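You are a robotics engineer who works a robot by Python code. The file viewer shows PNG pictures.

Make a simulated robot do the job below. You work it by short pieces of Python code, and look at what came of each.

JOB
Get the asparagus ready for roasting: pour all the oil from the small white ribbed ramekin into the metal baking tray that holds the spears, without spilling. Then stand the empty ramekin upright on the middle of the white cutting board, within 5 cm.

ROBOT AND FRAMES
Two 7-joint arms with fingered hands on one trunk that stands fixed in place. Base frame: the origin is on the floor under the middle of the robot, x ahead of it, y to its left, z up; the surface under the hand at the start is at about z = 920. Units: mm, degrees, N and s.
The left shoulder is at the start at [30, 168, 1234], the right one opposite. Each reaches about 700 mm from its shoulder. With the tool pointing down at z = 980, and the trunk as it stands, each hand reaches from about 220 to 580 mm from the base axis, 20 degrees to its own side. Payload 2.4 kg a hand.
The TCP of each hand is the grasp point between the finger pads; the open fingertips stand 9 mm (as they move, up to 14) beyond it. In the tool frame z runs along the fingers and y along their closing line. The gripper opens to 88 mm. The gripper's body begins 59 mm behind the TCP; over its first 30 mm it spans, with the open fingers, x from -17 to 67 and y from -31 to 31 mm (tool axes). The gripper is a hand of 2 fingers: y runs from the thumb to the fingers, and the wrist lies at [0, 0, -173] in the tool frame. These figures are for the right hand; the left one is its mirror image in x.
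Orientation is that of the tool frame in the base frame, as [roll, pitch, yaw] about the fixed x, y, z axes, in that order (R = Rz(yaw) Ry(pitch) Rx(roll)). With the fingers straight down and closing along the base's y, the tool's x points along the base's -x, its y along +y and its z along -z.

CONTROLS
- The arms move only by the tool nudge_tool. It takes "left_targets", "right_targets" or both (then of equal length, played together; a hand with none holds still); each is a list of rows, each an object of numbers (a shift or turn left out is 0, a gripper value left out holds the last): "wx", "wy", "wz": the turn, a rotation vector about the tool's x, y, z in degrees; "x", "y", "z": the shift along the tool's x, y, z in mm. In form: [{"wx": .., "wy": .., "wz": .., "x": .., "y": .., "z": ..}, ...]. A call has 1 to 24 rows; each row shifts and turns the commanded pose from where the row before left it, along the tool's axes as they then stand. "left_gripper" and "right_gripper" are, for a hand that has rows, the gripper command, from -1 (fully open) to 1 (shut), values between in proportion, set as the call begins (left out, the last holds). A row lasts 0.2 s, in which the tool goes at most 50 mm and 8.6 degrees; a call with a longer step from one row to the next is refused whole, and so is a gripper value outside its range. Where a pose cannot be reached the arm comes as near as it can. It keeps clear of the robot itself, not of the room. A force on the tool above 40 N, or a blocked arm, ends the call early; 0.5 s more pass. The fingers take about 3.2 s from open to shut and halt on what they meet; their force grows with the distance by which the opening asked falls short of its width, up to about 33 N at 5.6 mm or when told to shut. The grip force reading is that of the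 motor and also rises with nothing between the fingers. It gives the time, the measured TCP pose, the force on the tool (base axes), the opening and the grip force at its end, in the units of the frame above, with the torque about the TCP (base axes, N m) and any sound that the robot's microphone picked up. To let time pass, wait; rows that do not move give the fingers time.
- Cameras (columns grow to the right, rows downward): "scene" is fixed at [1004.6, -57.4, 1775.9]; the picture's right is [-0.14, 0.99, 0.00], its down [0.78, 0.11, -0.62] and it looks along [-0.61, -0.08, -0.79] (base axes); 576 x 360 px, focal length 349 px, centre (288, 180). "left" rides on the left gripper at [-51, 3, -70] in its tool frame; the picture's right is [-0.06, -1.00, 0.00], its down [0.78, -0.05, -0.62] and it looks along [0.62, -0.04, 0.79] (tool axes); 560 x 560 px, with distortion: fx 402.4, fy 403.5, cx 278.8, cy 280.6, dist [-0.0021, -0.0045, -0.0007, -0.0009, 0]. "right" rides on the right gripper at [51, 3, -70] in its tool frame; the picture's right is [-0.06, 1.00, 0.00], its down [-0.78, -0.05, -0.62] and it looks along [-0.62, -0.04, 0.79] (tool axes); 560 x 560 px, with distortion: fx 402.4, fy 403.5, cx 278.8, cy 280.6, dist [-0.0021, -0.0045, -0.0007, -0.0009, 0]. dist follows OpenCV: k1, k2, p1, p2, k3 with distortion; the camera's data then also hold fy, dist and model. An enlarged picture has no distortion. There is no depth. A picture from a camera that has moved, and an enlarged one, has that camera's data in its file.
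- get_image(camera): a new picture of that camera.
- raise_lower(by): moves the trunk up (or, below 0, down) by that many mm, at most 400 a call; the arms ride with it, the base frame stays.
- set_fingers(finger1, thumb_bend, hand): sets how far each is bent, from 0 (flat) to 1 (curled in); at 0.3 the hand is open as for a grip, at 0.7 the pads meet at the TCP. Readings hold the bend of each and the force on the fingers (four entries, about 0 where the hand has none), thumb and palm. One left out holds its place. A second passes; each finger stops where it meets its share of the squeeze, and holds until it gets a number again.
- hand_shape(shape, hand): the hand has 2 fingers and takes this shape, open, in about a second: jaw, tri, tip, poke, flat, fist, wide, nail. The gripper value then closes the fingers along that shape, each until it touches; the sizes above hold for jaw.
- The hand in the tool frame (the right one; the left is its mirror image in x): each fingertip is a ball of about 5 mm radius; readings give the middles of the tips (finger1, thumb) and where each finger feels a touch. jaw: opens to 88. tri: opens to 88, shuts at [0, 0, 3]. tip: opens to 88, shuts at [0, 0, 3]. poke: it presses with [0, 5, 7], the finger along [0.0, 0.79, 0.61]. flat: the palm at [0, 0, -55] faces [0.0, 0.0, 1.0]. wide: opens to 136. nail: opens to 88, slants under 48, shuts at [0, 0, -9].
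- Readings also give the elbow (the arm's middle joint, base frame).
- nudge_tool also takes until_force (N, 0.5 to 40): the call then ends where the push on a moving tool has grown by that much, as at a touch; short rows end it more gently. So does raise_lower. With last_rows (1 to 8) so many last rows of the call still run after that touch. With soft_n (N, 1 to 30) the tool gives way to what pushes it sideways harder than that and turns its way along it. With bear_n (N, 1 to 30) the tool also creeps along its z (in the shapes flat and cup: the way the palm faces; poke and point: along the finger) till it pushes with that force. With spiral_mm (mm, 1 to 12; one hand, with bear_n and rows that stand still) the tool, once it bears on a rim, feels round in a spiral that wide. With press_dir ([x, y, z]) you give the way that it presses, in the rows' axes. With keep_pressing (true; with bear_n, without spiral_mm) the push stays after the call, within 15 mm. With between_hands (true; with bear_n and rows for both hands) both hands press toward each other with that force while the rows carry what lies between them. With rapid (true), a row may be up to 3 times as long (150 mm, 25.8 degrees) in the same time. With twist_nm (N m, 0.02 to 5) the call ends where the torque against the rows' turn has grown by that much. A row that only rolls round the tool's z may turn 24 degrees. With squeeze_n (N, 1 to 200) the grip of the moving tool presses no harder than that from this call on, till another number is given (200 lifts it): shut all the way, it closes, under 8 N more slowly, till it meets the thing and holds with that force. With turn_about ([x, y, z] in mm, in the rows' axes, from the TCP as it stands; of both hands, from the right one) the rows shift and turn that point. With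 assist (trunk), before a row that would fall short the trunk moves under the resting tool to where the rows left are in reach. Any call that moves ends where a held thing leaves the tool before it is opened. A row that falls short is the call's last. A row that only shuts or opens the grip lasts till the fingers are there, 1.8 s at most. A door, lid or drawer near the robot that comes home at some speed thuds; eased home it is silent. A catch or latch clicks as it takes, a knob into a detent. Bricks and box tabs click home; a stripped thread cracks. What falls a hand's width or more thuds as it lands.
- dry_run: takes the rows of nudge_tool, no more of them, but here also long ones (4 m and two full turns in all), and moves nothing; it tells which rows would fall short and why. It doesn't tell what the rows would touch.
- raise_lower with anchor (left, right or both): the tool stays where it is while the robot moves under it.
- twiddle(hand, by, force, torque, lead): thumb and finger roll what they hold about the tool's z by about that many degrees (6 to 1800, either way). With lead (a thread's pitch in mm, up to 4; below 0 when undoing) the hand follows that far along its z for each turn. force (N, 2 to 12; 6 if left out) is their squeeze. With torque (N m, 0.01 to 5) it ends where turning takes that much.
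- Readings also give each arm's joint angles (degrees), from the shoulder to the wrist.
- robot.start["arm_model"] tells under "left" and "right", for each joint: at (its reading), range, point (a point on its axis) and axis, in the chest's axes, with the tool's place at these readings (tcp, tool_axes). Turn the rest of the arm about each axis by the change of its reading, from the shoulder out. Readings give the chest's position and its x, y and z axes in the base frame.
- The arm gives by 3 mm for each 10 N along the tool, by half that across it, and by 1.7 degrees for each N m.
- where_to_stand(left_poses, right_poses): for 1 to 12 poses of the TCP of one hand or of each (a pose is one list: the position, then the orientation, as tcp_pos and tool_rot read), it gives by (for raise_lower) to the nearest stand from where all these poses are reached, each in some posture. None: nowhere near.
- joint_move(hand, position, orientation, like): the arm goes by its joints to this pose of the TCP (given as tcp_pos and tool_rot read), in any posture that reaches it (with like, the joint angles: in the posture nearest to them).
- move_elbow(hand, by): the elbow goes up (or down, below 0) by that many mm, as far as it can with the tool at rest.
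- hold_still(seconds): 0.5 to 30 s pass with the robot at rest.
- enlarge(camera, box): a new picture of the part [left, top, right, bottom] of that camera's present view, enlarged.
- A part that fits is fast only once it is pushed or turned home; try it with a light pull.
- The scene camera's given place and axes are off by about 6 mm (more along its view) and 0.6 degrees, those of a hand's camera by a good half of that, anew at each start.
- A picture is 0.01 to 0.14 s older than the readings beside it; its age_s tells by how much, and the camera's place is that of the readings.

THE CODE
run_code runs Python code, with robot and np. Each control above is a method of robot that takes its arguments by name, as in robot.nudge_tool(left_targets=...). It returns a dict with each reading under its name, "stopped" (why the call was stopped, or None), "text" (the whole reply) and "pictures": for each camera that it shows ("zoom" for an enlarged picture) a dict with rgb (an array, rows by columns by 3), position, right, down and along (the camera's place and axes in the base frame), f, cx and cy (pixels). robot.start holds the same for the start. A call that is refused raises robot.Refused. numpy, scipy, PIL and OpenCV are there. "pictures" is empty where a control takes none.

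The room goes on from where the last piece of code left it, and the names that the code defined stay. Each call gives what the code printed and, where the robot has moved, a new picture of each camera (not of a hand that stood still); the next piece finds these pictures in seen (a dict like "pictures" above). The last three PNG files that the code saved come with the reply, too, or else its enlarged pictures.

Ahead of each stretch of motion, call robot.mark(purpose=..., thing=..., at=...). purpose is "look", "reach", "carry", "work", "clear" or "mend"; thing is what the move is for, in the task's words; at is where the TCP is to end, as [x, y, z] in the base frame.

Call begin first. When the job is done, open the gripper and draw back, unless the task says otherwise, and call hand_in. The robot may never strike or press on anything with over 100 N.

Request:
begin()

```text
The code runs in /workdir/runs/start0.
t: 0.0
left_tcp_pos: [358.0, 8.2, 1273.7]
left_tool_rot: [179.8, -0.1, -180.0]
left_force: [-0.6, 0.3, 0.4]
left_torque: [-0.02, 0.01, 0.01]
left_width: 87.8
left_grip_force: 0.2
left_shape: jaw
left_bend: [0.3, 0.3]
left_finger forces: [0.0, 0.1, 0.0, 0.0, 0.1, 0.1]
left_fingertips: [[0.3, 49.4, 3.1], [-0.3, -50.7, 3.2]]
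left_joint angles: [112.4, 16.6, -70.7, 85.8, -70.9, 115.2, -13.2]
left_elbow: [275.0, 219.3, 1335.7]
right_tcp_pos: [398.1, -300.3, 1279.0]
right_tool_rot: [180.0, -0.1, -179.9]
right_force: [-0.6, 0.0, 0.3]
right_torque: [0.0, 0.01, -0.01]
right_width: 87.7
right_grip_force: 0.1
right_shape: jaw
right_bend: [0.3, 0.3]
right_finger forces: [0.0, 0.0, 0.1, 0.1, 0.1, 0.0]
right_fingertips: [[0.2, 49.6, 4.2], [0.0, -48.7, 3.0]]
right_joint angles: [128.6, 53.3, -98.2, 75.9, -73.6, 115.3, 114.7]
right_elbow: [181.9, -368.2, 1339.2]
trunk travel left (down, up): [-463.0, 387.0]
chest position: [14.9, -1.3, 1234.8]
chest axes: [[0.999, 0.0004, -0.0439], [-0.0004, 1.0, 0.0011], [0.0439, -0.0011, 0.999]]
at 0 s; pictures: scene, right, left
```

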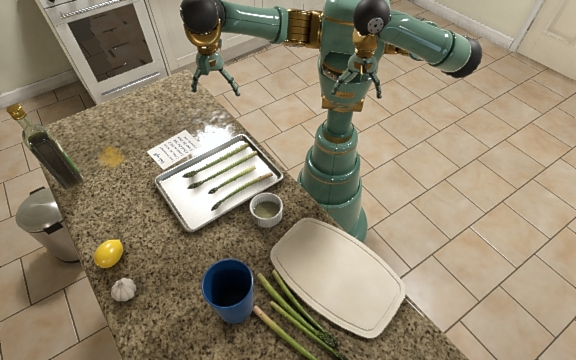

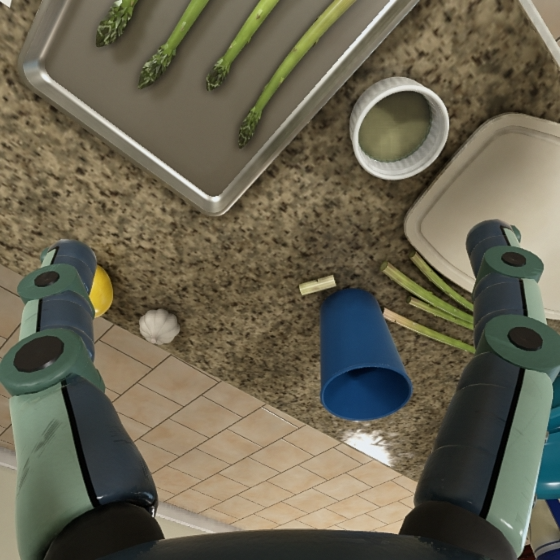

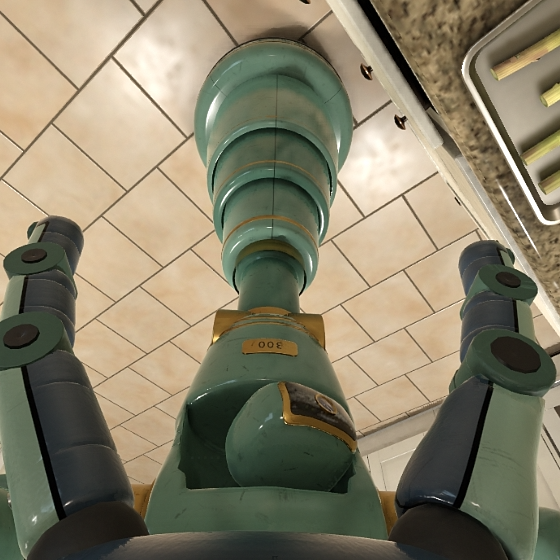

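```python
from PIL import Image
import cv2
S=robot.start
print(S.keys())
for k,p in S['pictures'].items():
    print(k,{a:b for a,b in p.items() if a!='rgb'})
print(S['arm_model'])
z1=robot.enlarge(camera='scene',box=[226,175,306,245])
z2=robot.enlarge(camera='right',box=[335,65,465,195])
z3=robot.enlarge(camera='scene',box=[140,110,420,360])
for z in (z1,z2,z3):
    p=z['pictures']['zoom'];print(p['rgb'].shape,{a:b for a,b in p.items() if a!='rgb'})
```

```text
dict_keys(['stopped', 'text', 't', 'left_tcp_pos', 'left_tool_rot', 'left_force', 'left_torque', 'left_width', 'left_grip_force', 'left_shape', 'left_bend', 'left_finger forces', 'left_fingertips', 'left_joint angles', 'left_elbow', 'right_tcp_pos', 'right_tool_rot', 'right_force', 'right_torque', 'right_width', 'right_grip_force', 'right_shape', 'right_bend', 'right_finger forces', 'right_fingertips', 'right_joint angles', 'right_elbow', 'trunk travel left (down, up)', 'chest position', 'chest axes', 'pictures', 'arm_model'])
scene {'position': array([1004.6,  -57.4, 1775.9]), 'right': array([-0.1359,  0.9907,  0.    ]), 'down': array([ 0.7811,  0.1071, -0.6151]), 'along': array([-0.6094, -0.0836, -0.7885]), 'f': 348.6, 'cx': 288.0, 'cy': 180.0, 'age_s': 0.05}
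right {'position': array([ 347.6, -298.6, 1348.4]), 'right': array([6.25e-02, 9.98e-01, 3.00e-04]), 'down': array([ 0.7846, -0.0493,  0.618 ]), 'along': array([ 0.6168, -0.0383, -0.7861]), 'f': 402.4, 'cx': 278.8, 'cy': 280.6, 'fy': 403.5, 'dist': array([-0.0021, -0.0045, -0.0007, -0.0009,  0.    ]), 'model': 'radial', 'age_s': 0.021}
left {'position': array([ 408.8,    9.7, 1343.7]), 'right': array([ 0.0629, -0.998 , -0.0011]), 'down': array([-0.7833, -0.05  ,  0.6196]), 'along': array([-0.6185, -0.0381, -0.7849]), 'f': 402.4, 'cx': 278.8, 'cy': 280.6, 'fy': 403.5, 'dist': array([-0.0021, -0.0045, -0.0007, -0.0009,  0.    ]), 'model': 'radial', 'age_s': 0.019}
{'left': {'at': [112.39, 16.62, -70.74, 85.79, -70.89, 115.16, -13.21], 'range': [[-66.0, 170.0], [-23.0, 147.0], [-147.0, 147.0], [2.0, 144.0], [-164.0, 164.0], [-115.0, 115.0], [-172.0, 172.0]], 'point': [[15.7, 105.1, 0.2], [15.7, 169.2, 0.1], [87.4, 192.5, 29.9], [258.3, 221.8, 110.8], [297.2, 161.2, 154.8], [329.0, 11.7, 228.6], [331.5, 11.6, 173.7]], 'axis': [[-0.0001, -1.0, 0.0011], [-0.3841, 0.0011, 0.9233], [-0.8847, -0.2864, -0.3677], [0.4497, -0.3171, -0.835], [-0.1872, 0.8806, -0.4352], [0.9724, 0.2288, 0.0448], [-0.0463, 0.0011, 0.9989]], 'slides': [False, False, False, False, False, False, False], 'tcp': [337.0, 11.5, 55.7], 'tool_axes': [[-0.9989, -0.0003, -0.0463], [-0.0003, 1.0, -0.0011], [0.0463, -0.0011, -0.9989]]}, 'right': {'at': [128.59, 53.29, -98.23, 75.85, -73.6, 115.33, 114.66], 'range': [[-66.0, 170.0], [-23.0, 147.0], [-147.0, 147.0], [2.0, 144.0], [-164.0, 164.0], [-115.0, 115.0], [-172.0, 172.0]], 'point': [[15.7, -102.3, 0.4], [15.7, -166.4, 0.5], [53.5, -231.4, 30.9], [161.1, -366.8, 112.5], [232.7, -361.9, 157.1], [368.6, -297.7, 236.0], [371.1, -297.8, 181.1]], 'axis': [[-0.0001,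 -1.0, 0.0011], [0.6265, -0.0009, -0.7795], [0.4659, -0.8013, 0.3754], [-0.5306, 0.0865, 0.8432], [0.8005, 0.3782, 0.4649], [-0.4172, 0.9086, -0.0209], [0.0464, -0.0016, -0.9989]], 'slides': [False, False, False, False, False, False, False], 'tcp': [376.6, -298.0, 63.1], 'tool_axes': [[-0.9989, -0.0005, -0.0464], [-0.0005, 1.0, -0.0017], [0.0464, -0.0016, -0.9989]]}}
(360, 576, 3) {'position': array([1004.6,  -57.4, 1775.9]), 'right': array([-0.1359,  0.9907,  0.    ]), 'down': array([ 0.7811,  0.1071, -0.6151]), 'along': array([-0.6094, -0.0836, -0.7885]), 'f': 1793.0, 'cx': 401.1, 'cy': 25.7, 'age_s': 0.05}
(560, 560, 3) {'position': array([ 347.6, -298.6, 1348.4]), 'right': array([6.25e-02, 9.98e-01, 3.00e-04]), 'down': array([ 0.7846, -0.0493,  0.618 ]), 'along': array([ 0.6168, -0.0383, -0.7861]), 'f': 1725.8, 'cx': -241.3, 'cy': 924.6, 'age_s': 0.021}
(360, 576, 3) {'position': array([1004.6,  -57.4, 1775.9]), 'right': array([-0.1359,  0.9907,  0.    ]), 'down': array([ 0.7811,  0.1071, -0.6151]), 'along': array([-0.6094, -0.0836, -0.7885]), 'f': 502.1, 'cx': 299.5, 'cy': 100.8, 'age_s': 0.05}
at 0 s; pictures: 002_zoom.png, 003_zoom.png, 004_zoom.png
```

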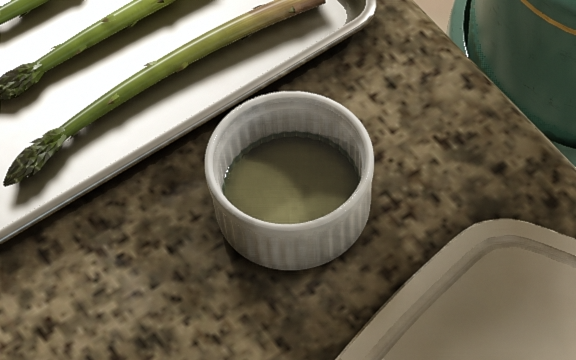

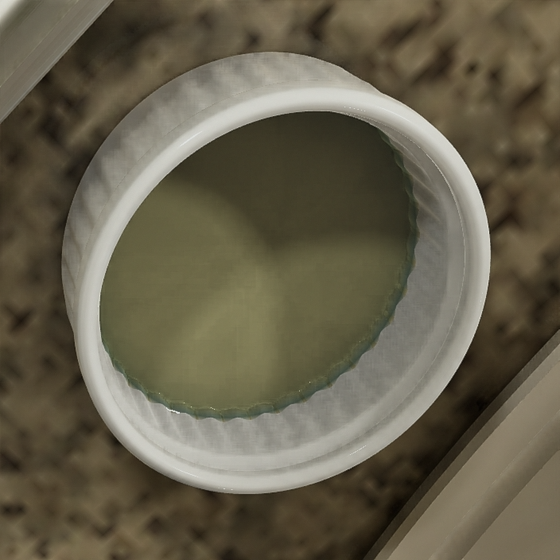

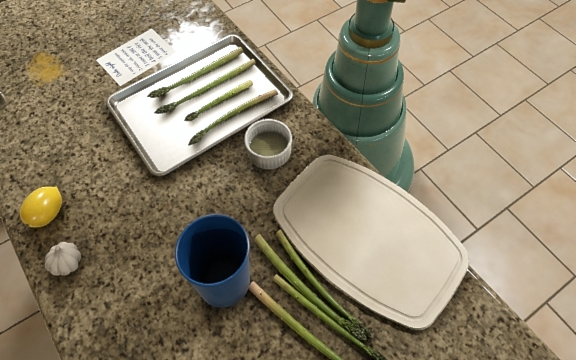

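```python
from scipy.spatial.transform import Rotation as Ro
from scipy.optimize import least_squares
np.set_printoptions(precision=1,suppress=True)
def ray(p,u,v):
    d=p['along']+p['right']*(u-p['cx'])/p['f']+p['down']*(v-p['cy'])/p.get('fy',p['f'])
    return np.array(p['position']),d/np.linalg.norm(d)
def onz(p,u,v,z):
    o,d=ray(p,u,v);return o+d*(z-o[2])/d[2]
def proj(p,X):
    d=np.asarray(X)-p['position'];zz=d@p['along']
    return np.stack([p['cx']+p['f']*(d@p['right'])/zz,p['cy']+p.get('fy',p['f'])*(d@p['down'])/zz],-1)
def tri(*obs):
    A=np.zeros((3,3));b=np.zeros(3);rs=[]
    for p,u,v in obs:
        o,d=ray(p,u,v);M=np.eye(3)-np.outer(d,d);A+=M;b+=M@o;rs.append((o,M))
    X=np.linalg.solve(A,b);return X,[round(np.linalg.norm(M@(X-o)),1) for o,M in rs]
def circ(P):
    P=np.array(P)[:,:2];r=least_squares(lambda c:np.linalg.norm(P-c[:2],axis=1)-c[2],[*P.mean(0),40]);return r.x,np.abs(r.fun).max().round(1)
Z1,Z2,Z3=[z['pictures']['zoom'] for z in (z1,z2,z3)]
PS,PR,PL=[S['pictures'][k] for k in('scene','right','left')]
r1=[(205,163),(290,91),(374,158),(290,232),(230,211),(350,208),(229,112),(349,110)]
r2=[(330,87),(491,258),(248,494),(75,335),(440,133),(432,405),(125,445),(150,172)]
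for z in (950,955,960,965,970,975):
    print(z,circ([onz(Z1,*q,z) for q in r1]),circ([onz(Z2,*q,z) for q in r2]))
print('tray corner',tri((Z3,157,175),(PR,217,215)),tri((Z3,108,99),(PR,18,72)))
print('garlic',tri((Z3,62,257),(PR,159,327)))
print('tips',tri((Z3,188,145),(PR,241,147)),tri((Z3,154,112),(PR,140,87)))
print('board corner',tri((Z3,273,212),(PR,404,228)),tri((Z3,330,155),(PR,510,113)))
print('tray',[onz(Z3,*q,940) for q in [(105,97),(237,31),(296,98),(155,179)]])
print('board',[onz(Z3,*q,930) for q in [(270,210),(327,152),(473,257),(424,333)]])
print('cup',tri((Z3,213,248),(PR,366,393)))
print('edge',[onz(PS,*q,920) for q in [(190,72),(300,187),(470,358),(42,126),(122,358)]])
print('ramekin base', onz(Z1,293,270,920),onz(Z2,270,52,920),onz(Z2,63,270,920),onz(Z2,140,100,920))
z4=robot.enlarge(camera='scene',box=[260,210,420,345])
z5=robot.enlarge(camera='scene',box=[145,125,295,240])
z6=robot.enlarge(camera='scene',box=[160,0,410,120])
```

```text
950 (array([ 467.1, -193.4,   46.5]), np.float64(0.8)) (array([ 487.9, -187. ,   46.1]), np.float64(1.1))
955 (array([ 470.3, -192.6,   46.3]), np.float64(0.8)) (array([ 486.2, -188.4,   45.5]), np.float64(1.1))
960 (array([ 473.6, -191.8,   46. ]), np.float64(0.8)) (array([ 484.4, -189.8,   44.9]), np.float64(1.1))
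965 (array([ 476.8, -190.9,   45.7]), np.float64(0.8)) (array([ 482.6, -191.2,   44.3]), np.float64(1.1))
970 (array([ 480.1, -190.1,   45.4]), np.float64(0.8)) (array([ 480.9, -192.6,   43.8]), np.float64(1.1))
975 (array([ 483.3, -189.3,   45.1]), np.float64(0.8)) (array([ 479.1, -194. ,   43.2]), np.float64(1.1))
tray corner (array([ 570.6, -386.6,  938. ]), [np.float64(3.1), np.float64(3.1)]) (array([ 410.7, -544.7,  941.1]), [np.float64(2.7), np.float64(2.7)])
garlic (array([ 746. , -498.7,  936.1]), [np.float64(3.1), np.float64(3.1)])
tips (array([ 494.8, -348.9,  934.8]), [np.float64(2.1), np.float64(2.1)]) (array([ 430.4, -436.8,  941.9]), [np.float64(3.3), np.float64(3.3)])
board corner (array([ 609.2, -161.4,  923.5]), [np.float64(0.6), np.float64(0.6)]) (array([478. , -71.7, 928.5]), [np.float64(3.1), np.float64(3.1)])
tray [array([ 404.6, -556.7,  940. ]), array([ 171. , -321.1,  940. ]), array([ 352.1, -154.4,  940. ]), array([ 580.5, -390.2,  940. ])]
board [array([ 608.8, -166.1,  930. ]), array([470.8, -75.7, 930. ]), array([647.7, 194.7, 930. ]), array([782.4, 109.4, 930. ])]
cup (array([ 742. , -221.8, 1063. ]), [np.float64(0.5), np.float64(0.5)])
edge [array([-159.4, -623.2,  920. ]), array([ 365.1, -108. ,  920. ]), array([786.1, 321.7, 920. ]), array([  221.2, -1044.3,   920. ]), array([ 891.4, -446.1,  920. ])]
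ramekin base [ 519.1 -183.7  920. ] [ 440.7 -188.5  920. ] [ 486.2 -233.   920. ] [ 448.9 -217.1  920. ]
at 0 s; pictures: 005_zoom.png, 006_zoom.png, 007_zoom.png
```

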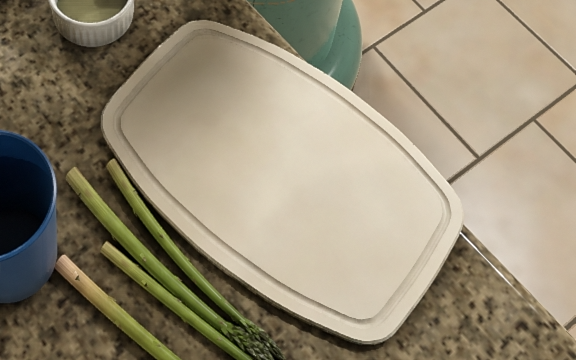

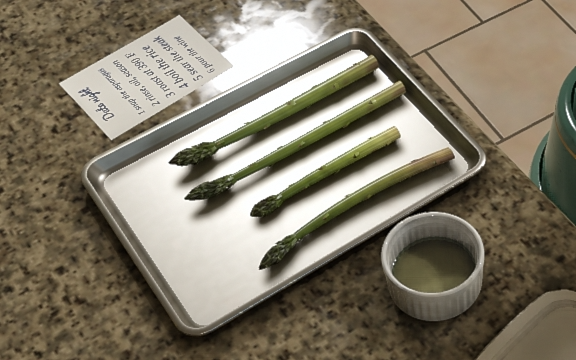

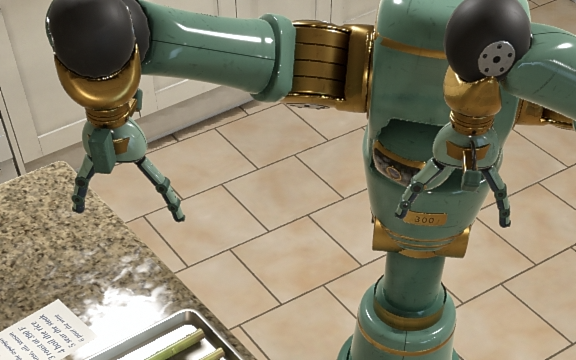

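```python
z6=robot.enlarge(camera='scene',box=[170,42,266,102])
def Rtool(az,p):
    a,p=np.radians([az,p]);h=np.array([np.cos(a),np.sin(a),0]);u=np.array([0,0,1.])
    z=h*np.cos(p)-u*np.sin(p);x=h*np.sin(p)+u*np.cos(p)
    return np.stack([x,np.cross(z,x),z],1)
def eul(R): return Ro.from_matrix(R).as_euler('xyz',degrees=True)
def mat(e): return Ro.from_euler('xyz',e,degrees=True).as_matrix()
AM=S['arm_model']['right'];CP=np.array(S['chest position']);CA=np.array(S['chest axes']).T
def fk(q,dz=0):
    R=np.eye(3);t=np.zeros(3);pts=[]
    for i in range(7):
        p=np.array(AM['point'][i]);a=np.array(AM['axis'][i])
        pts.append(R@p+t)
        Ri=Ro.from_rotvec(a*np.radians(q[i]-AM['at'][i])).as_matrix()
        t=R@(p-Ri@p)+t;R=R@Ri
    w=lambda v:CA@v+CP+[0,0,dz]
    return w(R@np.array(AM['tcp'])+t),CA@R@np.array(AM['tool_axes']).T,w(pts[3]),w(pts[5])
print(fk(AM['at']))
lo,hi=np.array(AM['range']).T
def ik(P,R,q0,dz=0):
    def f(q):
        p,r,e,w=fk(q,dz)
        return np.r_[p-P,Ro.from_matrix(r.T@R).as_rotvec(degrees=True)*3,(q-(lo+hi)/2)/(hi-lo)*3]
    s=least_squares(f,np.clip(q0,lo+1,hi-1),bounds=(lo,hi));return s.x,np.abs(s.fun[:6]).max().round(1),fk(s.x,dz)[2:]
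def tiltR(azu,t):
    a=np.radians(azu);return Ro.from_rotvec(np.array([-np.sin(a),np.cos(a),0])*np.radians(t)).as_matrix()
q=np.array([30,30,-30,80,0,10,0.])
G=np.array([480,-191,948.])
for nm,P,R in [('pre',G-Rtool(40,32)[:,2]*100,Rtool(40,32)),('grasp',G,Rtool(40,32))]+[('t%d'%t,np.array([390,-380,1015.]),tiltR(90,t)@Rtool(40,32)) for t in (0,30,60,90,120)]+[('board',np.array([627,15,958.]),Rtool(25,32))]:
    q,e,o=ik(P,R,q);print(nm,q,e,o)
poses=[[*G,*eul(Rtool(40,32))],[390,-380,1015,*eul(tiltR(90,120)@Rtool(40,32))],[627,15,958,*eul(Rtool(22,32))]]
print(robot.where_to_stand(right_poses=[[float(v) for v in p] for p in poses])['text'])
```

```text
(array([ 394. , -299.2, 1281. ]), array([[-1., -0.,  0.],
       [-0.,  1., -0.],
       [-0., -0., -1.]]), array([ 180.9, -368.2, 1339.7]), array([ 393.6, -299.1, 1454.1]))
pre [  9.3  70.2 -22.6 107.6  95.2 -28.4  55.8] 0.0 (array([  68.1, -418.5, 1136.7]), array([ 302.6, -339.8, 1092.7]))
grasp [ 27.   48.9 -35.8  90.1  80.9 -32.8  56.8] 0.0 (array([ 130.1, -360.9, 1071.2]), array([ 367.5, -285.3, 1039.7]))
t0 [ -4.1  55.3  19.7  87.5 103.3 -64.9  28.8] 0.0 (array([  40.1, -395.2, 1086. ]), array([ 277.5, -474.3, 1106.7]))
t30 [-10.3  60.7  18.9 104.5  74.1 -59.1  39.9] 0.0 (array([  28.9, -407.8, 1107.1]), array([ 277.5, -415.8, 1141.6]))
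t60 [ -8.   63.2   8.8 117.   38.9 -65.4  51.1] 0.0 (array([  36.2, -410.9, 1113.2]), array([ 277.5, -347.7, 1142.5]))
t90 [ -0.8  55.5  -5.4 121.7   3.3 -78.3  44.8] 0.0 (array([  49.7, -389.1, 1078. ]), array([ 277.5, -288.3, 1109.3]))
t120 [ -2.4  36.5  -6.1 116.9 -36.2 -73.2  24.4] 0.0 (array([  40. , -326. , 1013.7]), array([ 277.5, -253.4, 1050.8]))
board [ 54.8  -8.  -21.1  34.3  23.4 -29.   76.5] 0.0 (array([ 257.5, -120.1, 1092.5]), array([ 493.9,  -47. , 1049.7]))
by: -200.0
at 0 s; pictures: scene, 008_zoom.png
```

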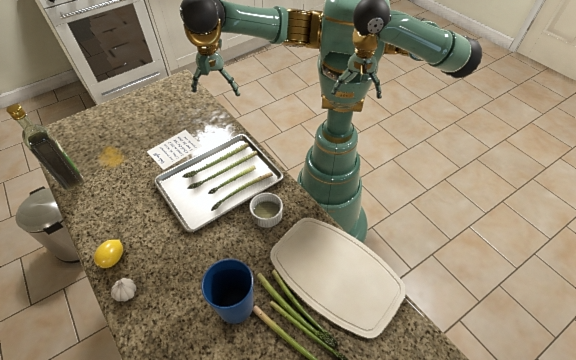

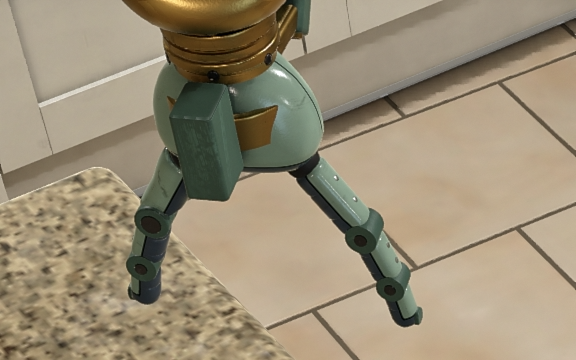

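```python
T0=np.array(S['right_tcp_pos']);R0=mat(S['right_tool_rot'])
def ontoolx(p,u,v,x,T=T0,R=R0):
    o,d=ray(p,u,v);o=R.T@(o-T);d=R.T@d;return o+d*(x-o[0])/d[0]
print('inner thumb',[ontoolx(PR,*q,0) for q in [(75,239),(96,262),(93,300),(94,350),(104,390),(135,445),(157,495)]])
print('inner finger',[ontoolx(PR,*q,0) for q in [(490,219),(467,243),(474,290),(474,340),(463,385),(437,440),(415,495)]])
Z6=z6['pictures']['zoom']
for v in [(51,3,-70),(-51,3,-70),(0,0,-55),(0,0,-91),(0,49,3),(0,-50,3),(-17,0,-59),(67,0,-59)]:
    print(v,proj(Z6,T0+R0@np.array(v)))
z7=robot.enlarge(camera='scene',box=[312,42,408,102])
def rows_from(poses,T,R):
    out=[]
    for P,Q in poses:
        d=R.T@(P-T);w=Ro.from_matrix(R.T@Q).as_rotvec(degrees=True)
        out.append(dict(x=float(d[0]),y=float(d[1]),z=float(d[2]),wx=float(w[0]),wy=float(w[1]),wz=float(w[2])));T,R=P,Q
    return out
print(Ro.from_matrix(R0.T@Rtool(40,32)).as_rotvec(degrees=True))
pl=[(G-Rtool(40,32)[:,2]*100,Rtool(40,32)),(G,Rtool(40,32))]+[(np.array([390,-380,1015.]),tiltR(90,t)@Rtool(40,32)) for t in (0,60,120,0)]+[(np.array([627,15,958.]),Rtool(22,32))]
print(robot.dry_run(right_targets=rows_from(pl,T0,R0))['text'])
for p in poses: print(robot.where_to_stand(right_poses=[[float(v) for v in p]])['text'])
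```

```text
inner thumb [array([  0. , -52.3,  15.8]), array([  0. , -43.1,   5.2]), array([  0. , -38.8,  -8.2]), array([  0. , -33.6, -21.8]), array([ -0. , -28.9, -30.4]), array([  0. , -21.3, -39.8]), array([  0. , -16.6, -46.6])]
inner finger [array([ 0. , 48.6, 14.3]), array([ 0. , 39.8,  4.8]), array([  0. ,  35.4, -10.9]), array([  0. ,  30.7, -23.4]), array([  0. ,  25.9, -32.1]), array([  0. ,  19.5, -40.6]), array([  0. ,  14.8, -47.5])]
(51, 3, -70) [298.   63.7]
(-51, 3, -70) [220.2 235.6]
(0, 0, -55) [259.7 182.4]
(0, 0, -91) [241.7  91.4]
(0, 49, 3) [413.9 326.3]
(0, -50, 3) [156.6 303.7]
(-17, 0, -59) [244.7 201.6]
(67, 0, -59) [305.6  65.7]
[-69.5  25.1 125.1]
right hand would fall short: row 1, 3, 4, 5, 6 (row 1: joint 3, 7 at its end (1 is at the shoulder); short by 88.0 mm and 46.0 degrees; another posture of the arm reaches the last pose; with assist the robot looks for a place from which the rows are in reach)
right fingertips at the last pose, as now bent (base frame): [[648.0, -29.0, 956.0], [610.0, 62.0, 957.0]]
by: 0.0
by: 0.0
by: -200.0
at 0 s; pictures: scene, 011_zoom.png
```

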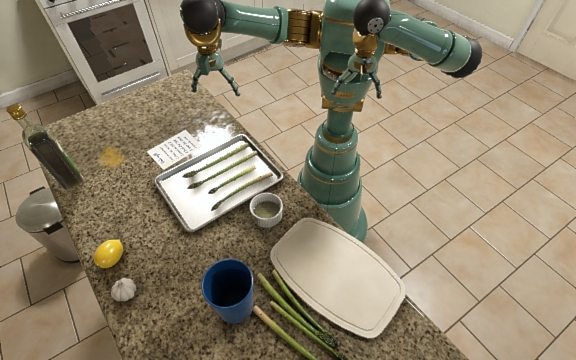

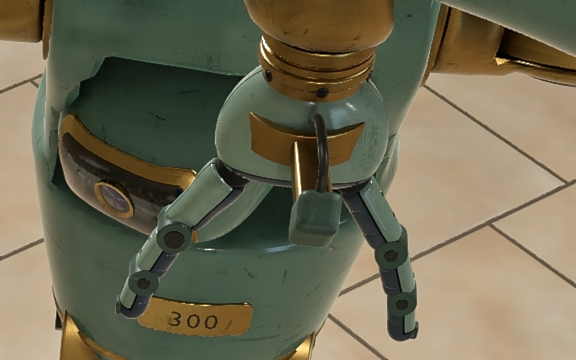

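```python
PIT=38
def hv(az): return np.array([np.cos(np.radians(az)),np.sin(np.radians(az)),0])
fl=lambda v:[float(a) for a in v]
for az in (15,20,28):
  for z in (952,1000):
    P=np.array([627,15,z])-13*hv(az)
    print(az,z,robot.where_to_stand(right_poses=[fl([*P,*eul(Rtool(az,PIT))])])['text'],ik(P,Rtool(az,PIT),q))
Rg=Rtool(40,PIT);G=np.array([481,-192,943.])-13*hv(40)
PRE=G-Rg[:,2]*85+[0,0,12]
qp,e,o=ik(PRE,Rg,np.array([9.3,70.2,-22.6,107.6,95.2,-28.4,55.8]));print(PRE,qp,e,o)
q0=np.array(AM['at'])
for s in np.linspace(0,1,11):
    p,r,el,w=fk(q0+(qp-q0)*s);print(round(s,1),p,el,w)
```

```text
15 952 by: -200.0 (array([ 52.2,  -8.9, -24.4,  41.4,   3.4, -39.2, 102.3]), np.float64(0.0), (array([ 249.8, -114.5, 1082.7]), array([ 482.7,  -23.7, 1058.5])))
15 1000 by: -200.0 (array([ 54.3,  -4.8, -31. ,  52.1,   8.4, -49.6, 106.5]), np.float64(0.0), (array([ 256.4, -130.9, 1087.6]), array([ 482.7,  -23.7, 1106.5])))
20 952 by: -200.0 (array([ 52.8,  -7. , -25.7,  41.2,  12.8, -38.4,  93.3]), np.float64(0.0), (array([ 252.3, -123.1, 1083.6]), array([ 486.6,  -36.1, 1058.5])))
20 1000 by: -200.0 (array([ 54.9,  -2.7, -32.3,  52. ,  16.4, -48.2,  99.5]), np.float64(0.0), (array([ 258.8, -140.4, 1089.2]), array([ 486.6,  -36.1, 1106.5])))
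28 952 by: -200.0 (array([ 54.8,  -4.7, -26.9,  38.4,  28.5, -37.4,  77.1]), np.float64(0.0), (array([ 258.4, -133. , 1090.2]), array([ 495.1,  -55.1, 1058.5])))
28 1000 by: -200.0 (array([ 56.7,  -0. , -34. ,  49.9,  29.9, -46.2,  86.8]), np.float64(0.0), (array([ 263.7, -152.2, 1095.4]), array([ 495.1,  -55.1, 1106.5])))
[ 419.7 -243.4 1007.3] [ 19.2  71.3 -29.6 108.3  87.7 -35.   66.4] 0.0 (array([  82.4, -419.4, 1146.1]), array([ 315.2, -331.1, 1113.9]))
0.0 [ 394.  -299.2 1281. ] [ 180.9 -368.2 1339.7] [ 393.6 -299.1 1454.1]
0.1 [ 409.3 -228.1 1248.1] [ 191.2 -373.7 1309.6] [ 409.8 -297.2 1406.8]
0.2 [ 413.  -168.4 1245.3] [ 195.3 -379.2 1279.3] [ 418.4 -297.3 1360.6]
0.3 [ 420.  -134.5 1263.6] [ 193.5 -384.7 1250. ] [ 420.1 -299.2 1316.6]
0.4 [ 438.9 -131.4 1284.7] [ 186.3 -390.2 1223. ] [ 415.8 -302.7 1275.5]
0.5 [ 468.7 -154.3 1289.4] [ 174.5 -395.6 1199.1] [ 406.4 -307.3 1237.9]
0.6 [ 499.6 -190.9 1265.4] [ 159.  -400.8 1179.3] [ 392.8 -312.6 1204.3]
0.7 [ 518.3 -226.9 1212.1] [ 140.9 -405.9 1163.9] [ 375.9 -318.  1175. ]
0.8 [ 513.4 -250.5 1139.7] [ 121.3 -410.7 1153.3] [ 356.8 -323.2 1150.3]
0.9 [ 479.8 -255.6 1065.5] [ 101.5 -415.2 1147.4] [ 336.2 -327.7 1130. ]
1.0 [ 419.7 -243.4 1007.3] [  82.4 -419.4 1146.1] [ 315.2 -331.1 1113.9]
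at 0 s; pictures: scene
```

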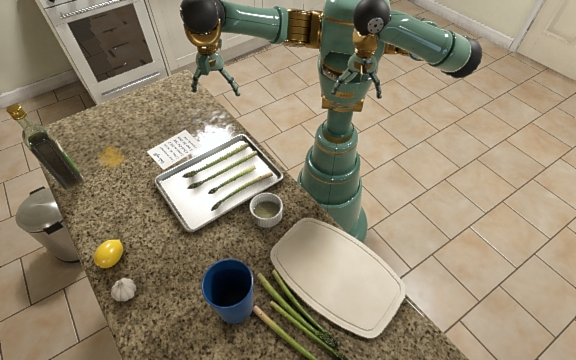

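```python
robot.mark(purpose='reach',thing='small white ribbed ramekin',at=fl(G))
r=robot.joint_move(hand='right',position=fl(PRE),orientation=fl(eul(Rg)),like=fl(qp))
print(r['text'])
```

```text
t: 4.1
left_tcp_pos: [357.6, 8.0, 1273.5]
left_tool_rot: [179.8, -0.1, -180.0]
left_force: [0.4, 1.0, 0.1]
left_torque: [-0.01, -0.01, 0.01]
left_width: 87.8
left_grip_force: 0.0
left_shape: jaw
left_bend: [0.3, 0.3]
left_finger forces: [0.1, 0.1, 0.0, 0.0, 0.1, 0.0]
left_fingertips: [[0.3, 49.4, 3.1], [-0.3, -50.7, 3.2]]
left_joint angles: [112.4, 16.6, -70.8, 85.7, -70.9, 115.2, -13.3]
left_elbow: [278.9, 220.8, 1333.5]
right_tcp_pos: [420.3, -243.8, 1007.9]
right_tool_rot: [-180.0, -52.2, 39.8]
right_force: [-0.1, -0.6, -0.1]
right_torque: [-0.03, -0.02, -0.04]
right_width: 87.7
right_grip_force: 0.2
right_shape: jaw
right_bend: [0.3, 0.3]
right_finger forces: [0.1, 0.1, 0.0, 0.0, 0.0, 0.0]
right_fingertips: [[0.2, 49.6, 4.2], [0.4, -49.5, 2.9]]
right_joint angles: [17.8, 71.7, -28.3, 109.5, 86.8, -34.6, 67.6]
right_elbow: [77.8, -417.7, 1144.6]
trunk travel left (down, up): [-463.0, 387.0]
chest position: [14.3, -0.9, 1233.9]
chest axes: [[0.9991, 0.0, -0.0435], [0.0, 1.0, 0.0013], [0.0435, -0.0013, 0.9991]]
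at 4 s; pictures: scene, right
```

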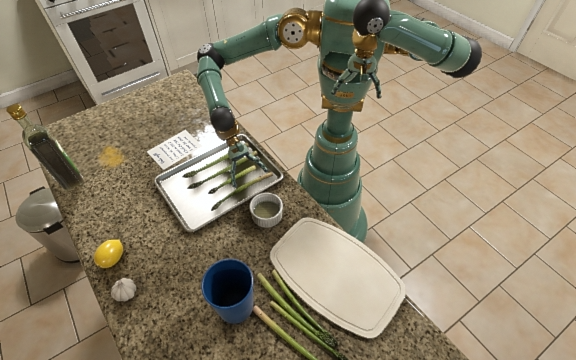

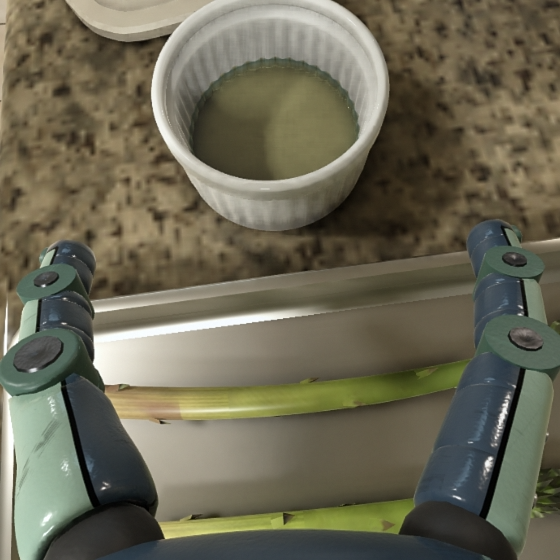

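```python
P1=seen['right'];T1=np.array(r['right_tcp_pos']);R1=mat(r['right_tool_rot'])
r3=[(151,90),(389,85),(266,194),(197,175),(345,166),(212,1),(335,1),(166,41),(378,45)]
b3=[(278,231),(230,221),(325,217),(200,196),(351,192)]
for z in (960,964,968,972):
    print(z,circ([onz(P1,*q,z) for q in r3]),circ([onz(Z2,*q,z) for q in r2]))
for z in (916,920,924): print('base',z,circ([onz(P1,*q,z) for q in b3]))
print([proj(P1,T1+R1@np.array(t)) for t in r['right_fingertips']])
print('tray rim',[onz(P1,*q,940) for q in [(100,297),(280,273),(465,251)]])
za=robot.enlarge(camera='right',box=[140,0,400,260])
zb=robot.enlarge(camera='scene',box=[195,115,315,230])
im=P1['rgb'].copy()
for t in r['right_fingertips']:
    u,v=proj(P1,T1+R1@np.array(t));cv2.circle(im,(int(u),int(v)),23,(255,0,0),1)
Image.fromarray(im).save('a.png');Image.fromarray(za['pictures']['zoom']['rgb']).save('b.png');Image.fromarray(zb['pictures']['zoom']['rgb']).save('c.png')
```

```text
960 (array([ 484.4, -186.6,   45.8]), np.float64(0.6)) (array([ 484.4, -189.8,   44.9]), np.float64(1.1))
964 (array([ 481.9, -189. ,   44.4]), np.float64(0.6)) (array([ 483. , -190.9,   44.5]), np.float64(1.1))
968 (array([ 479.5, -191.3,   43. ]), np.float64(0.6)) (array([ 481.6, -192.1,   44. ]), np.float64(1.1))
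972 (array([ 477. , -193.6,   41.6]), np.float64(0.6)) (array([ 480.2, -193.2,   43.5]), np.float64(1.1))
base 916 (array([ 484.8, -186.7,   43.7]), np.float64(0.2))
base 920 (array([ 482.9, -188.4,   42.7]), np.float64(0.2))
base 924 (array([ 481.1, -190.2,   41.7]), np.float64(0.2))
[array([503.3, 238.4]), array([ 56.3, 264.5])]
tray rim [array([ 381.4, -181.7,  940. ]), array([ 431.4, -232.3,  940. ]), array([ 481. , -283.9,  940. ])]
at 4 s; pictures: a.png, b.png, c.png
```

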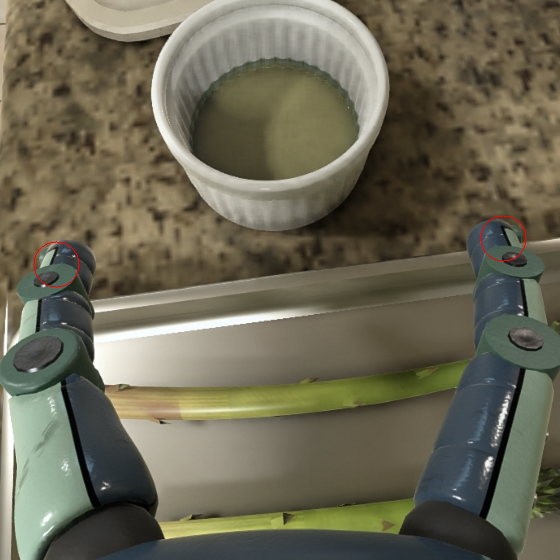

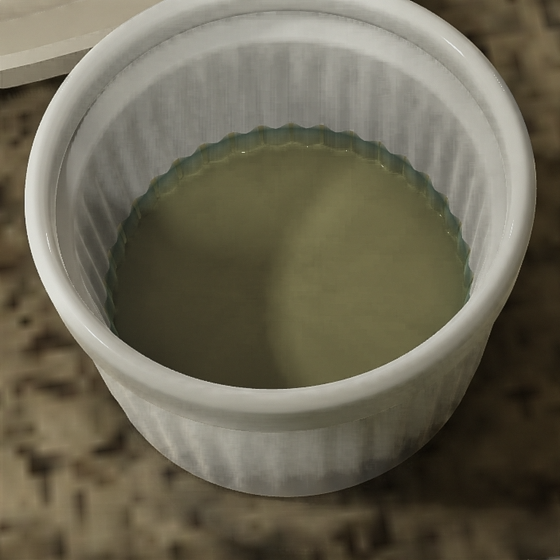

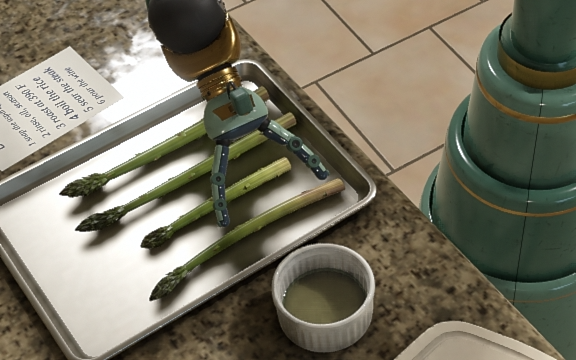

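```python
def cur(r): return np.array(r['right_tcp_pos']),mat(r['right_tool_rot'])
def brief(r):
    print({k:r[k] for k in ('stopped','t','right_tcp_pos','right_tool_rot','right_force','right_torque','right_width','right_grip_force','right_finger forces','right_fingertips','right_joint angles','right_elbow')})
    print([l for l in r['text'].split('\n') if not l.startswith(('left_','right_','chest','trunk','t:'))])
C0=np.array([481.5,-189.5,921.])
G=np.array([481.5,-189.5,943.])-12*hv(40)
cmdT,cmdR=PRE.copy(),Rg.copy()
def go(poses,dry=False,**kw):
    global cmdT,cmdR
    rows=rows_from(poses,cmdT,cmdR)
    if dry: return robot.dry_run(right_targets=rows)['text']
    r=robot.nudge_tool(right_targets=rows,**kw)
    cmdT,cmdR=(poses[-1][0].copy(),poses[-1][1].copy()) if not r['stopped'] else cur(r)
    brief(r);return r
pl=[(PRE+(G-PRE)*s,Rg) for s in (.1,.28,.48,.66,.8,.9,.96,1)]
print(go(pl,dry=True))
robot.mark(purpose='reach',thing='small white ribbed ramekin',at=fl(G))
r=go(pl)
```

```text
every row is in reach
right fingertips at the last pose, as now bent (base frame): [[506.0, -233.0, 940.0], [442.0, -157.0, 941.0]]
{'stopped': None, 't': 6.2, 'right_tcp_pos': [472.3, -197.9, 943.4], 'right_tool_rot': [-180.0, -52.3, 39.8], 'right_force': [0.2, -0.5, -0.1], 'right_torque': [-0.03, 0.01, -0.01], 'right_width': 87.7, 'right_grip_force': 0.0, 'right_finger forces': [0.1, 0.0, 0.0, 0.0, 0.1, 0.1], 'right_fingertips': [[0.2, 49.6, 4.2], [0.4, -49.5, 2.9]], 'right_joint angles': [27.7, 50.7, -36.6, 92.9, 74.6, -37.7, 64.6], 'right_elbow': [130.3, -367.6, 1078.6]}
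["right joints allow a turn about the tool's z of: [170.0, -240.0]"]
at 6 s; pictures: scene, right
```

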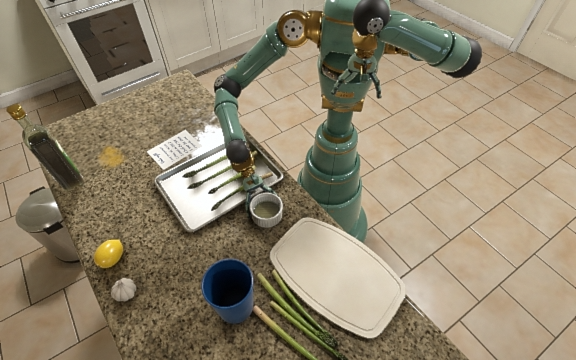

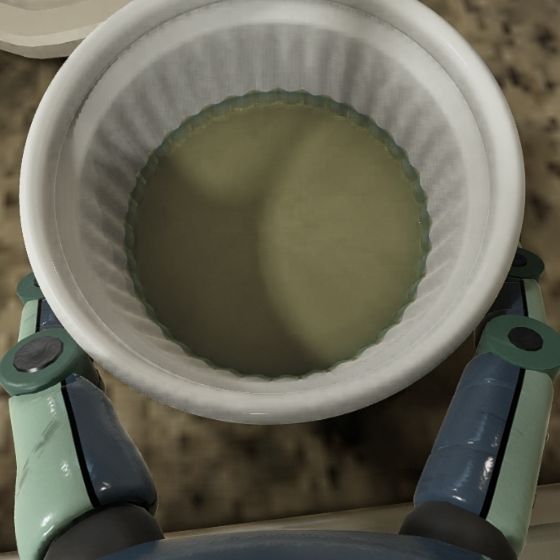

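```python
P2=seen['right']
r4=[(20,203),(525,200),(275,424),(100,362),(450,358),(131,1),(417,1),(45,98),(499,95)]
for z in (962,964,966,968):
    print(z,circ([onz(P2,*q,z) for q in r4]),circ([onz(P1,*q,z) for q in r3]))
zb=robot.enlarge(camera='scene',box=[212,172,308,232])
```

```text
962 (array([ 483.7, -188.5,   44.5]), np.float64(0.9)) (array([ 483.2, -187.8,   45.1]), np.float64(0.6))
964 (array([ 482.9, -189.4,   43.1]), np.float64(0.9)) (array([ 481.9, -189. ,   44.4]), np.float64(0.6))
966 (array([ 482.1, -190.3,   41.7]), np.float64(0.8)) (array([ 480.7, -190.1,   43.7]), np.float64(0.6))
968 (array([ 481.2, -191.2,   40.4]), np.float64(0.8)) (array([ 479.5, -191.3,   43. ]), np.float64(0.6))
at 6 s; pictures: 031_zoom.png
```

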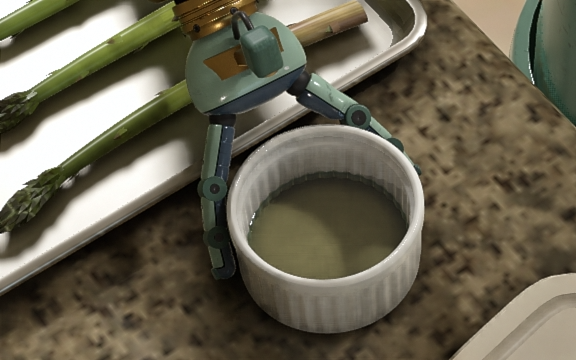

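```python
r=go([(cmdT,cmdR)],right_gripper=1,squeeze_n=20)
print(r['text'])
zb=robot.enlarge(camera='scene',box=[212,172,308,232])
```

```text
{'stopped': None, 't': 7.3, 'right_tcp_pos': [472.0, -198.2, 943.6], 'right_tool_rot': [-179.9, -52.1, 39.6], 'right_force': [0.0, -0.5, -0.2], 'right_torque': [-0.01, -0.03, 0.01], 'right_width': 78.3, 'right_grip_force': 20.0, 'right_finger forces': [19.1, 0.0, 0.0, 0.0, 18.6, 0.0], 'right_fingertips': [[-0.4, 43.3, 4.3], [0.6, -45.0, 4.0]], 'right_joint angles': [27.7, 50.8, -36.6, 92.9, 74.7, -37.8, 64.6], 'right_elbow': [130.3, -367.6, 1078.6]}
["right joints allow a turn about the tool's z of: [170.0, -240.0]"]
t: 7.3
left_tcp_pos: [357.5, 8.0, 1273.5]
left_tool_rot: [179.8, -0.1, -180.0]
left_force: [0.5, 0.6, -0.3]
left_mean force: [-0.1, -0.08, -0.07]
left_torque: [-0.04, 0.02, 0.03]
left_width: 87.8
left_grip_force: 0.0
left_shape: jaw
left_bend: [0.3, 0.3]
left_finger forces: [0.0, 0.0, 0.0, 0.1, 0.1, 0.0]
left_fingertips: [[0.3, 49.4, 3.1], [-0.3, -50.7, 3.2]]
left_joint angles: [112.4, 16.6, -70.8, 85.7, -70.9, 115.2, -13.2]
left_elbow: [278.7, 217.2, 1333.3]
right_tcp_pos: [472.0, -198.2, 943.6]
right_tool_rot: [-179.9, -52.1, 39.6]
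right_force: [0.0, -0.5, -0.2]
right_mean force: [-0.3, 0.11, -0.02]
right_torque: [-0.01, -0.03, 0.01]
right_width: 78.3
right_grip_force: 20.0
right_shape: jaw
right_bend: [0.36, 0.35]
right_finger forces: [19.1, 0.0, 0.0, 0.0, 18.6, 0.0]
right_fingertips: [[-0.4, 43.3, 4.3], [0.6, -45.0, 4.0]]
right_touch: [[0.2, 40.9, 3.9], [1.0, -42.1, 3.8]]
right_joint angles: [27.7, 50.8, -36.6, 92.9, 74.7, -37.8, 64.6]
right_elbow: [130.3, -367.6, 1078.6]
right joints allow a turn about the tool's z of: [170.0, -240.0]
trunk travel left (down, up): [-463.0, 387.0]
chest position: [14.5, -0.6, 1233.9]
chest axes: [[0.999, 0.0, -0.0436], [0.0001, 1.0, 0.0011], [0.0436, -0.0011, 0.999]]
at 7 s; pictures: scene, right, 033_zoom.png
```

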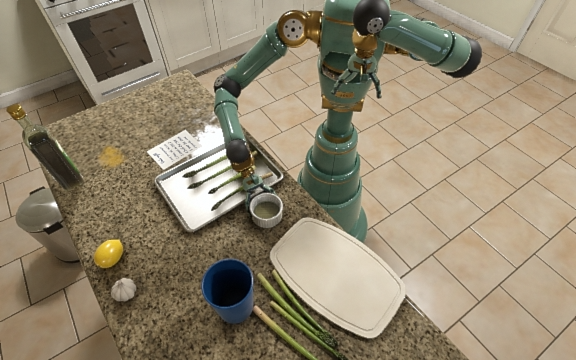

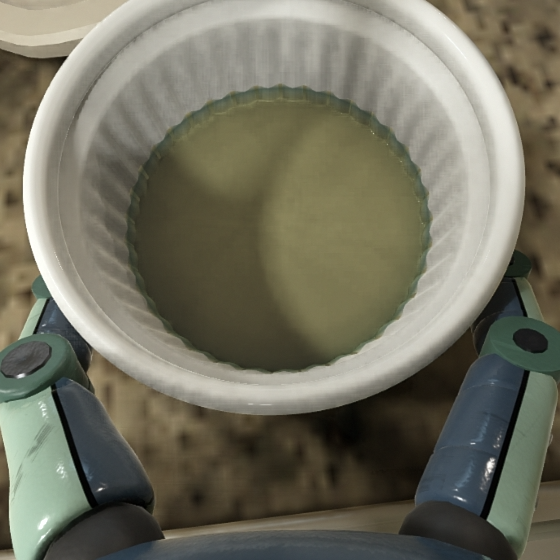

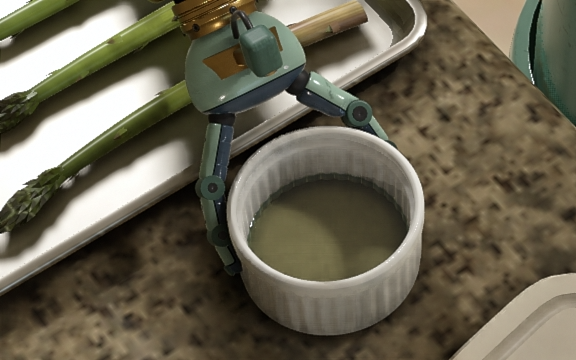

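```python
P3=seen['right'];T3,R3=cur(r)
L=G+[0,0,42]
robot.mark(purpose='carry',thing='ramekin with oil',at=[385,-385,1005])
r=go([(G+(L-G)*s,Rg) for s in (.08,.3,.62,.88,1)])
print(r.get('right_touch'))
```

```text
{'stopped': None, 't': 8.7, 'right_tcp_pos': [472.9, -196.1, 985.4], 'right_tool_rot': [-179.9, -52.1, 39.6], 'right_force': [-1.0, -1.1, -1.8], 'right_torque': [-0.04, 0.02, 0.0], 'right_width': 76.8, 'right_grip_force': 20.1, 'right_finger forces': [19.2, 0.0, 0.0, 0.1, 18.4, 0.0], 'right_fingertips': [[-0.4, 43.3, 4.3], [0.6, -45.0, 4.0]], 'right_joint angles': [30.4, 53.8, -34.8, 99.0, 73.2, -42.8, 71.5], 'right_elbow': [132.8, -376.0, 1090.1]}
["right joints allow a turn about the tool's z of: [160.0, -250.0]"]
[[-0.2, 40.9, 3.5], [0.8, -41.5, 3.9]]
at 9 s; pictures: scene, right
```

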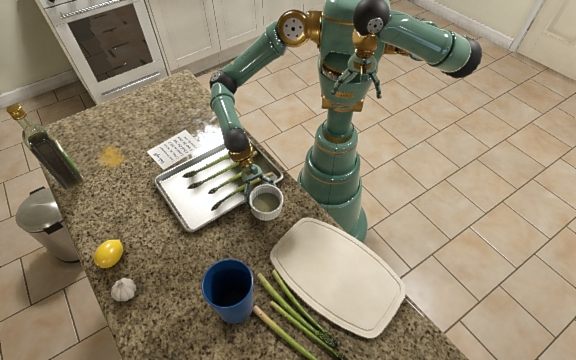

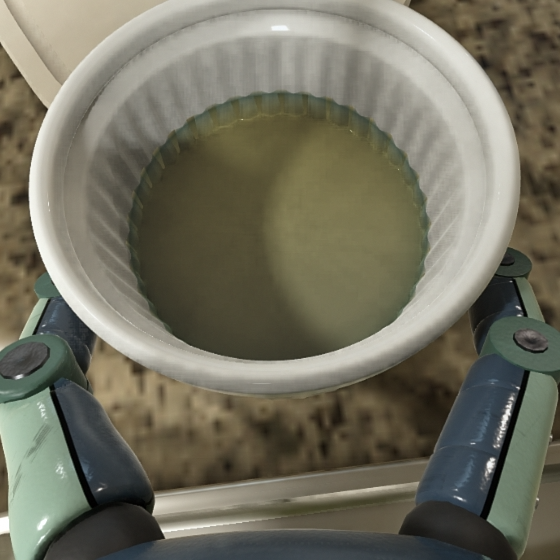

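```python
P4=seen['right'];T4,R4=cur(r)
def fitrim(p,pts,T,R,rad=45.,x0=None):
    # circle in the grasp-level frame (as if the tool had Rtool(0,PIT)); returns centre, pitch, roll
    W=Rtool(0,PIT)@R.T
    rays=[ray(p,*q) for q in pts];o=W@(rays[0][0]-T);D=np.array([W@d for _,d in rays])
    def f(x):
        n=Ro.from_euler('yx',x[3:5],degrees=True).apply([0,0,1]);t=((x[:3]-o)@n)/(D@n)
        return np.r_[np.linalg.norm(o+D*t[:,None]-x[:3],axis=1)-rad,x[4]*0.3]
    s=least_squares(f,x0 or [14,0,19,0,0]);return s.x,np.abs(s.fun).max().round(2)
def rimtrace(p):
    im=cv2.GaussianBlur(p['rgb'],(5,5),0).astype(float);mx=im.max(2);mn=im.min(2)
    m=((mx-mn)/(mx+1)<0.2)&(mx>105)
    m=cv2.morphologyEx(m.astype(np.uint8),cv2.MORPH_OPEN,np.ones((7,7)))
    n,l,st,_=cv2.connectedComponentsWithStats(m);k=1+st[1:,4].argmax()
    c=max(cv2.findContours((l==k).astype(np.uint8),cv2.RETR_EXTERNAL,cv2.CHAIN_APPROX_NONE)[0],key=len)[:,0]
    h=cv2.convexHull(c)[:,0];return [tuple(q) for q in h if q[1]>2]
for p,T,R in ((P3,T3,R3),(P4,T4,R4)):
    print(fitrim(p,rimtrace(p),T,R))
g=robot.get_image(camera='right');print(g.get('t'));P5=g['pictures']['right'];print(fitrim(P5,rimtrace(P5),T4,R4))
im=P5['rgb'].copy()
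for q_ in rimtrace(P5): cv2.circle(im,(int(q_[0]),int(q_[1])),2,(255,0,0),-1)
zb=robot.enlarge(camera='scene',box=[212,168,308,228])
Image.fromarray(im).save('a.png');Image.fromarray(zb['pictures']['zoom']['rgb']).save('c.png')
```

```text
(array([16.9, -3.4, 21. , -2.9, 10. ]), np.float64(4.07))
(array([19.2, -1.8, 21.5,  3.9, 10.3]), np.float64(4.0))
None
(array([19.2, -1.5, 21.8,  4.3, 10. ]), np.float64(3.87))
at 9 s; pictures: a.png, c.png
```

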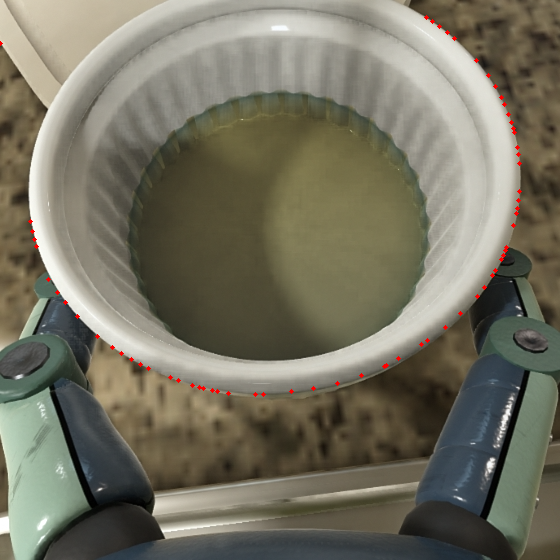

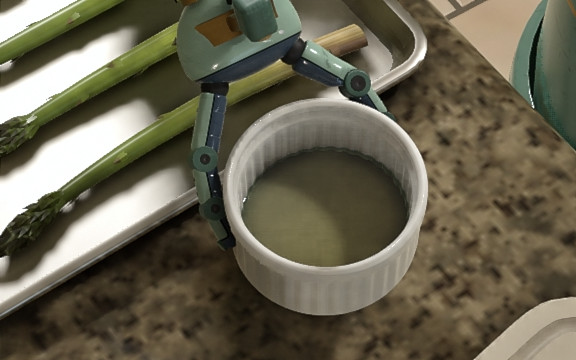

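```python
p3=[(24,180),(525,180),(275,415),(100,343),(450,345),(126,1),(421,1),(48,85),(503,85)]
p4=[(29,198),(521,172),(268,393),(100,333),(450,326),(167,1),(394,1),(50,107),(480,60)]
print(fitrim(P3,p3,T3,R3),fitrim(P4,p4,T4,R4),fitrim(P2,r4,T3,R3))
import time
g=robot.get_image(camera='right');print(g['text']);P6=g['pictures']['right']
def flow(a,b,box):
    l,t,rr,bb=box;A,B=[cv2.cvtColor(x['rgb'],cv2.COLOR_RGB2GRAY)[t:bb,l:rr].astype(np.float32) for x in (a,b)]
    w=np.eye(2,3,dtype=np.float32);cv2.findTransformECC(A,B,w,cv2.MOTION_TRANSLATION);return [round(float(v),2) for v in w[:,2]]
print(flow(P4,P6,(200,335,340,385)),flow(P4,P6,(200,0,340,50)))
Image.fromarray(np.hstack([P3['rgb'],P6['rgb']])).save('a.png')
```

```text
(array([16.9, -1.9, 17.5, -0.1,  2.5]), np.float64(0.76)) (array([18.8, -0.2, 17. ,  6.5,  0.8]), np.float64(0.44)) (array([15.1, -1.1, 17.1, -1.7,  1.9]), np.float64(0.56))
taken
[-0.01, -0.0] [0.01, 0.0]
at 9 s; pictures: a.png
```

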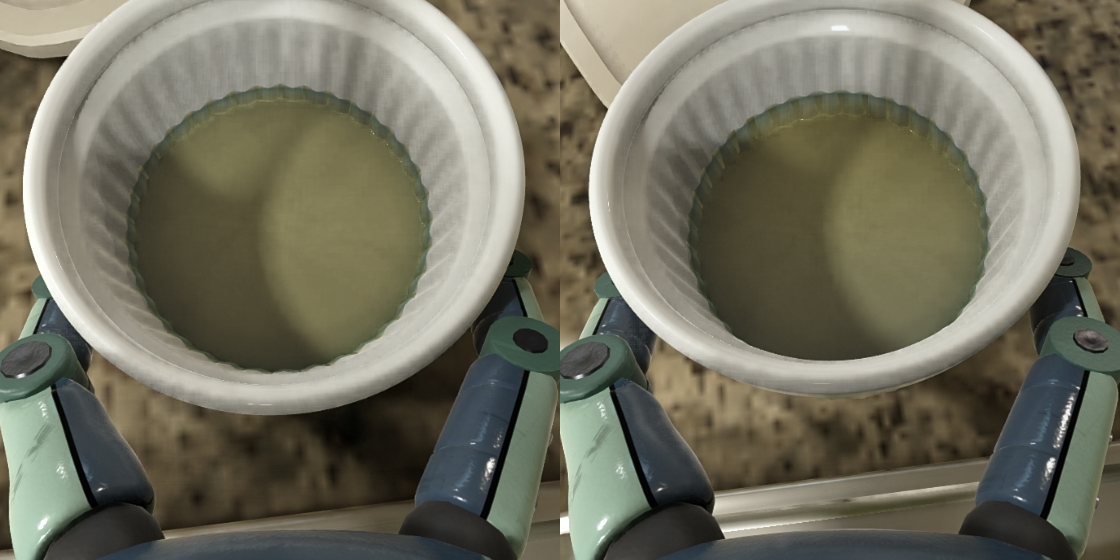

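```python
r=go([(cmdT,cmdR)],right_gripper=1,squeeze_n=30)
print(r.get('right_touch'),r.get('right_mean force'))
```

```text
{'stopped': None, 't': 9.3, 'right_tcp_pos': [472.9, -196.2, 985.4], 'right_tool_rot': [-179.8, -52.3, 39.8], 'right_force': [-0.5, -0.2, -2.4], 'right_torque': [-0.04, 0.03, 0.01], 'right_width': 75.3, 'right_grip_force': 30.0, 'right_finger forces': [25.4, 0.0, 0.1, 0.1, 24.1, 0.1], 'right_fingertips': [[-0.4, 43.3, 4.3], [-0.4, -44.1, 4.6]], 'right_joint angles': [30.4, 53.9, -34.8, 99.0, 73.2, -42.8, 71.5], 'right_elbow': [132.8, -376.0, 1090.1]}
["right joints allow a turn about the tool's z of: [160.0, -250.0]"]
[[-0.3, 41.0, 4.0], [-0.7, -42.5, 4.0]] [-0.05, 0.07, -2.04]
at 9 s; pictures: scene
```

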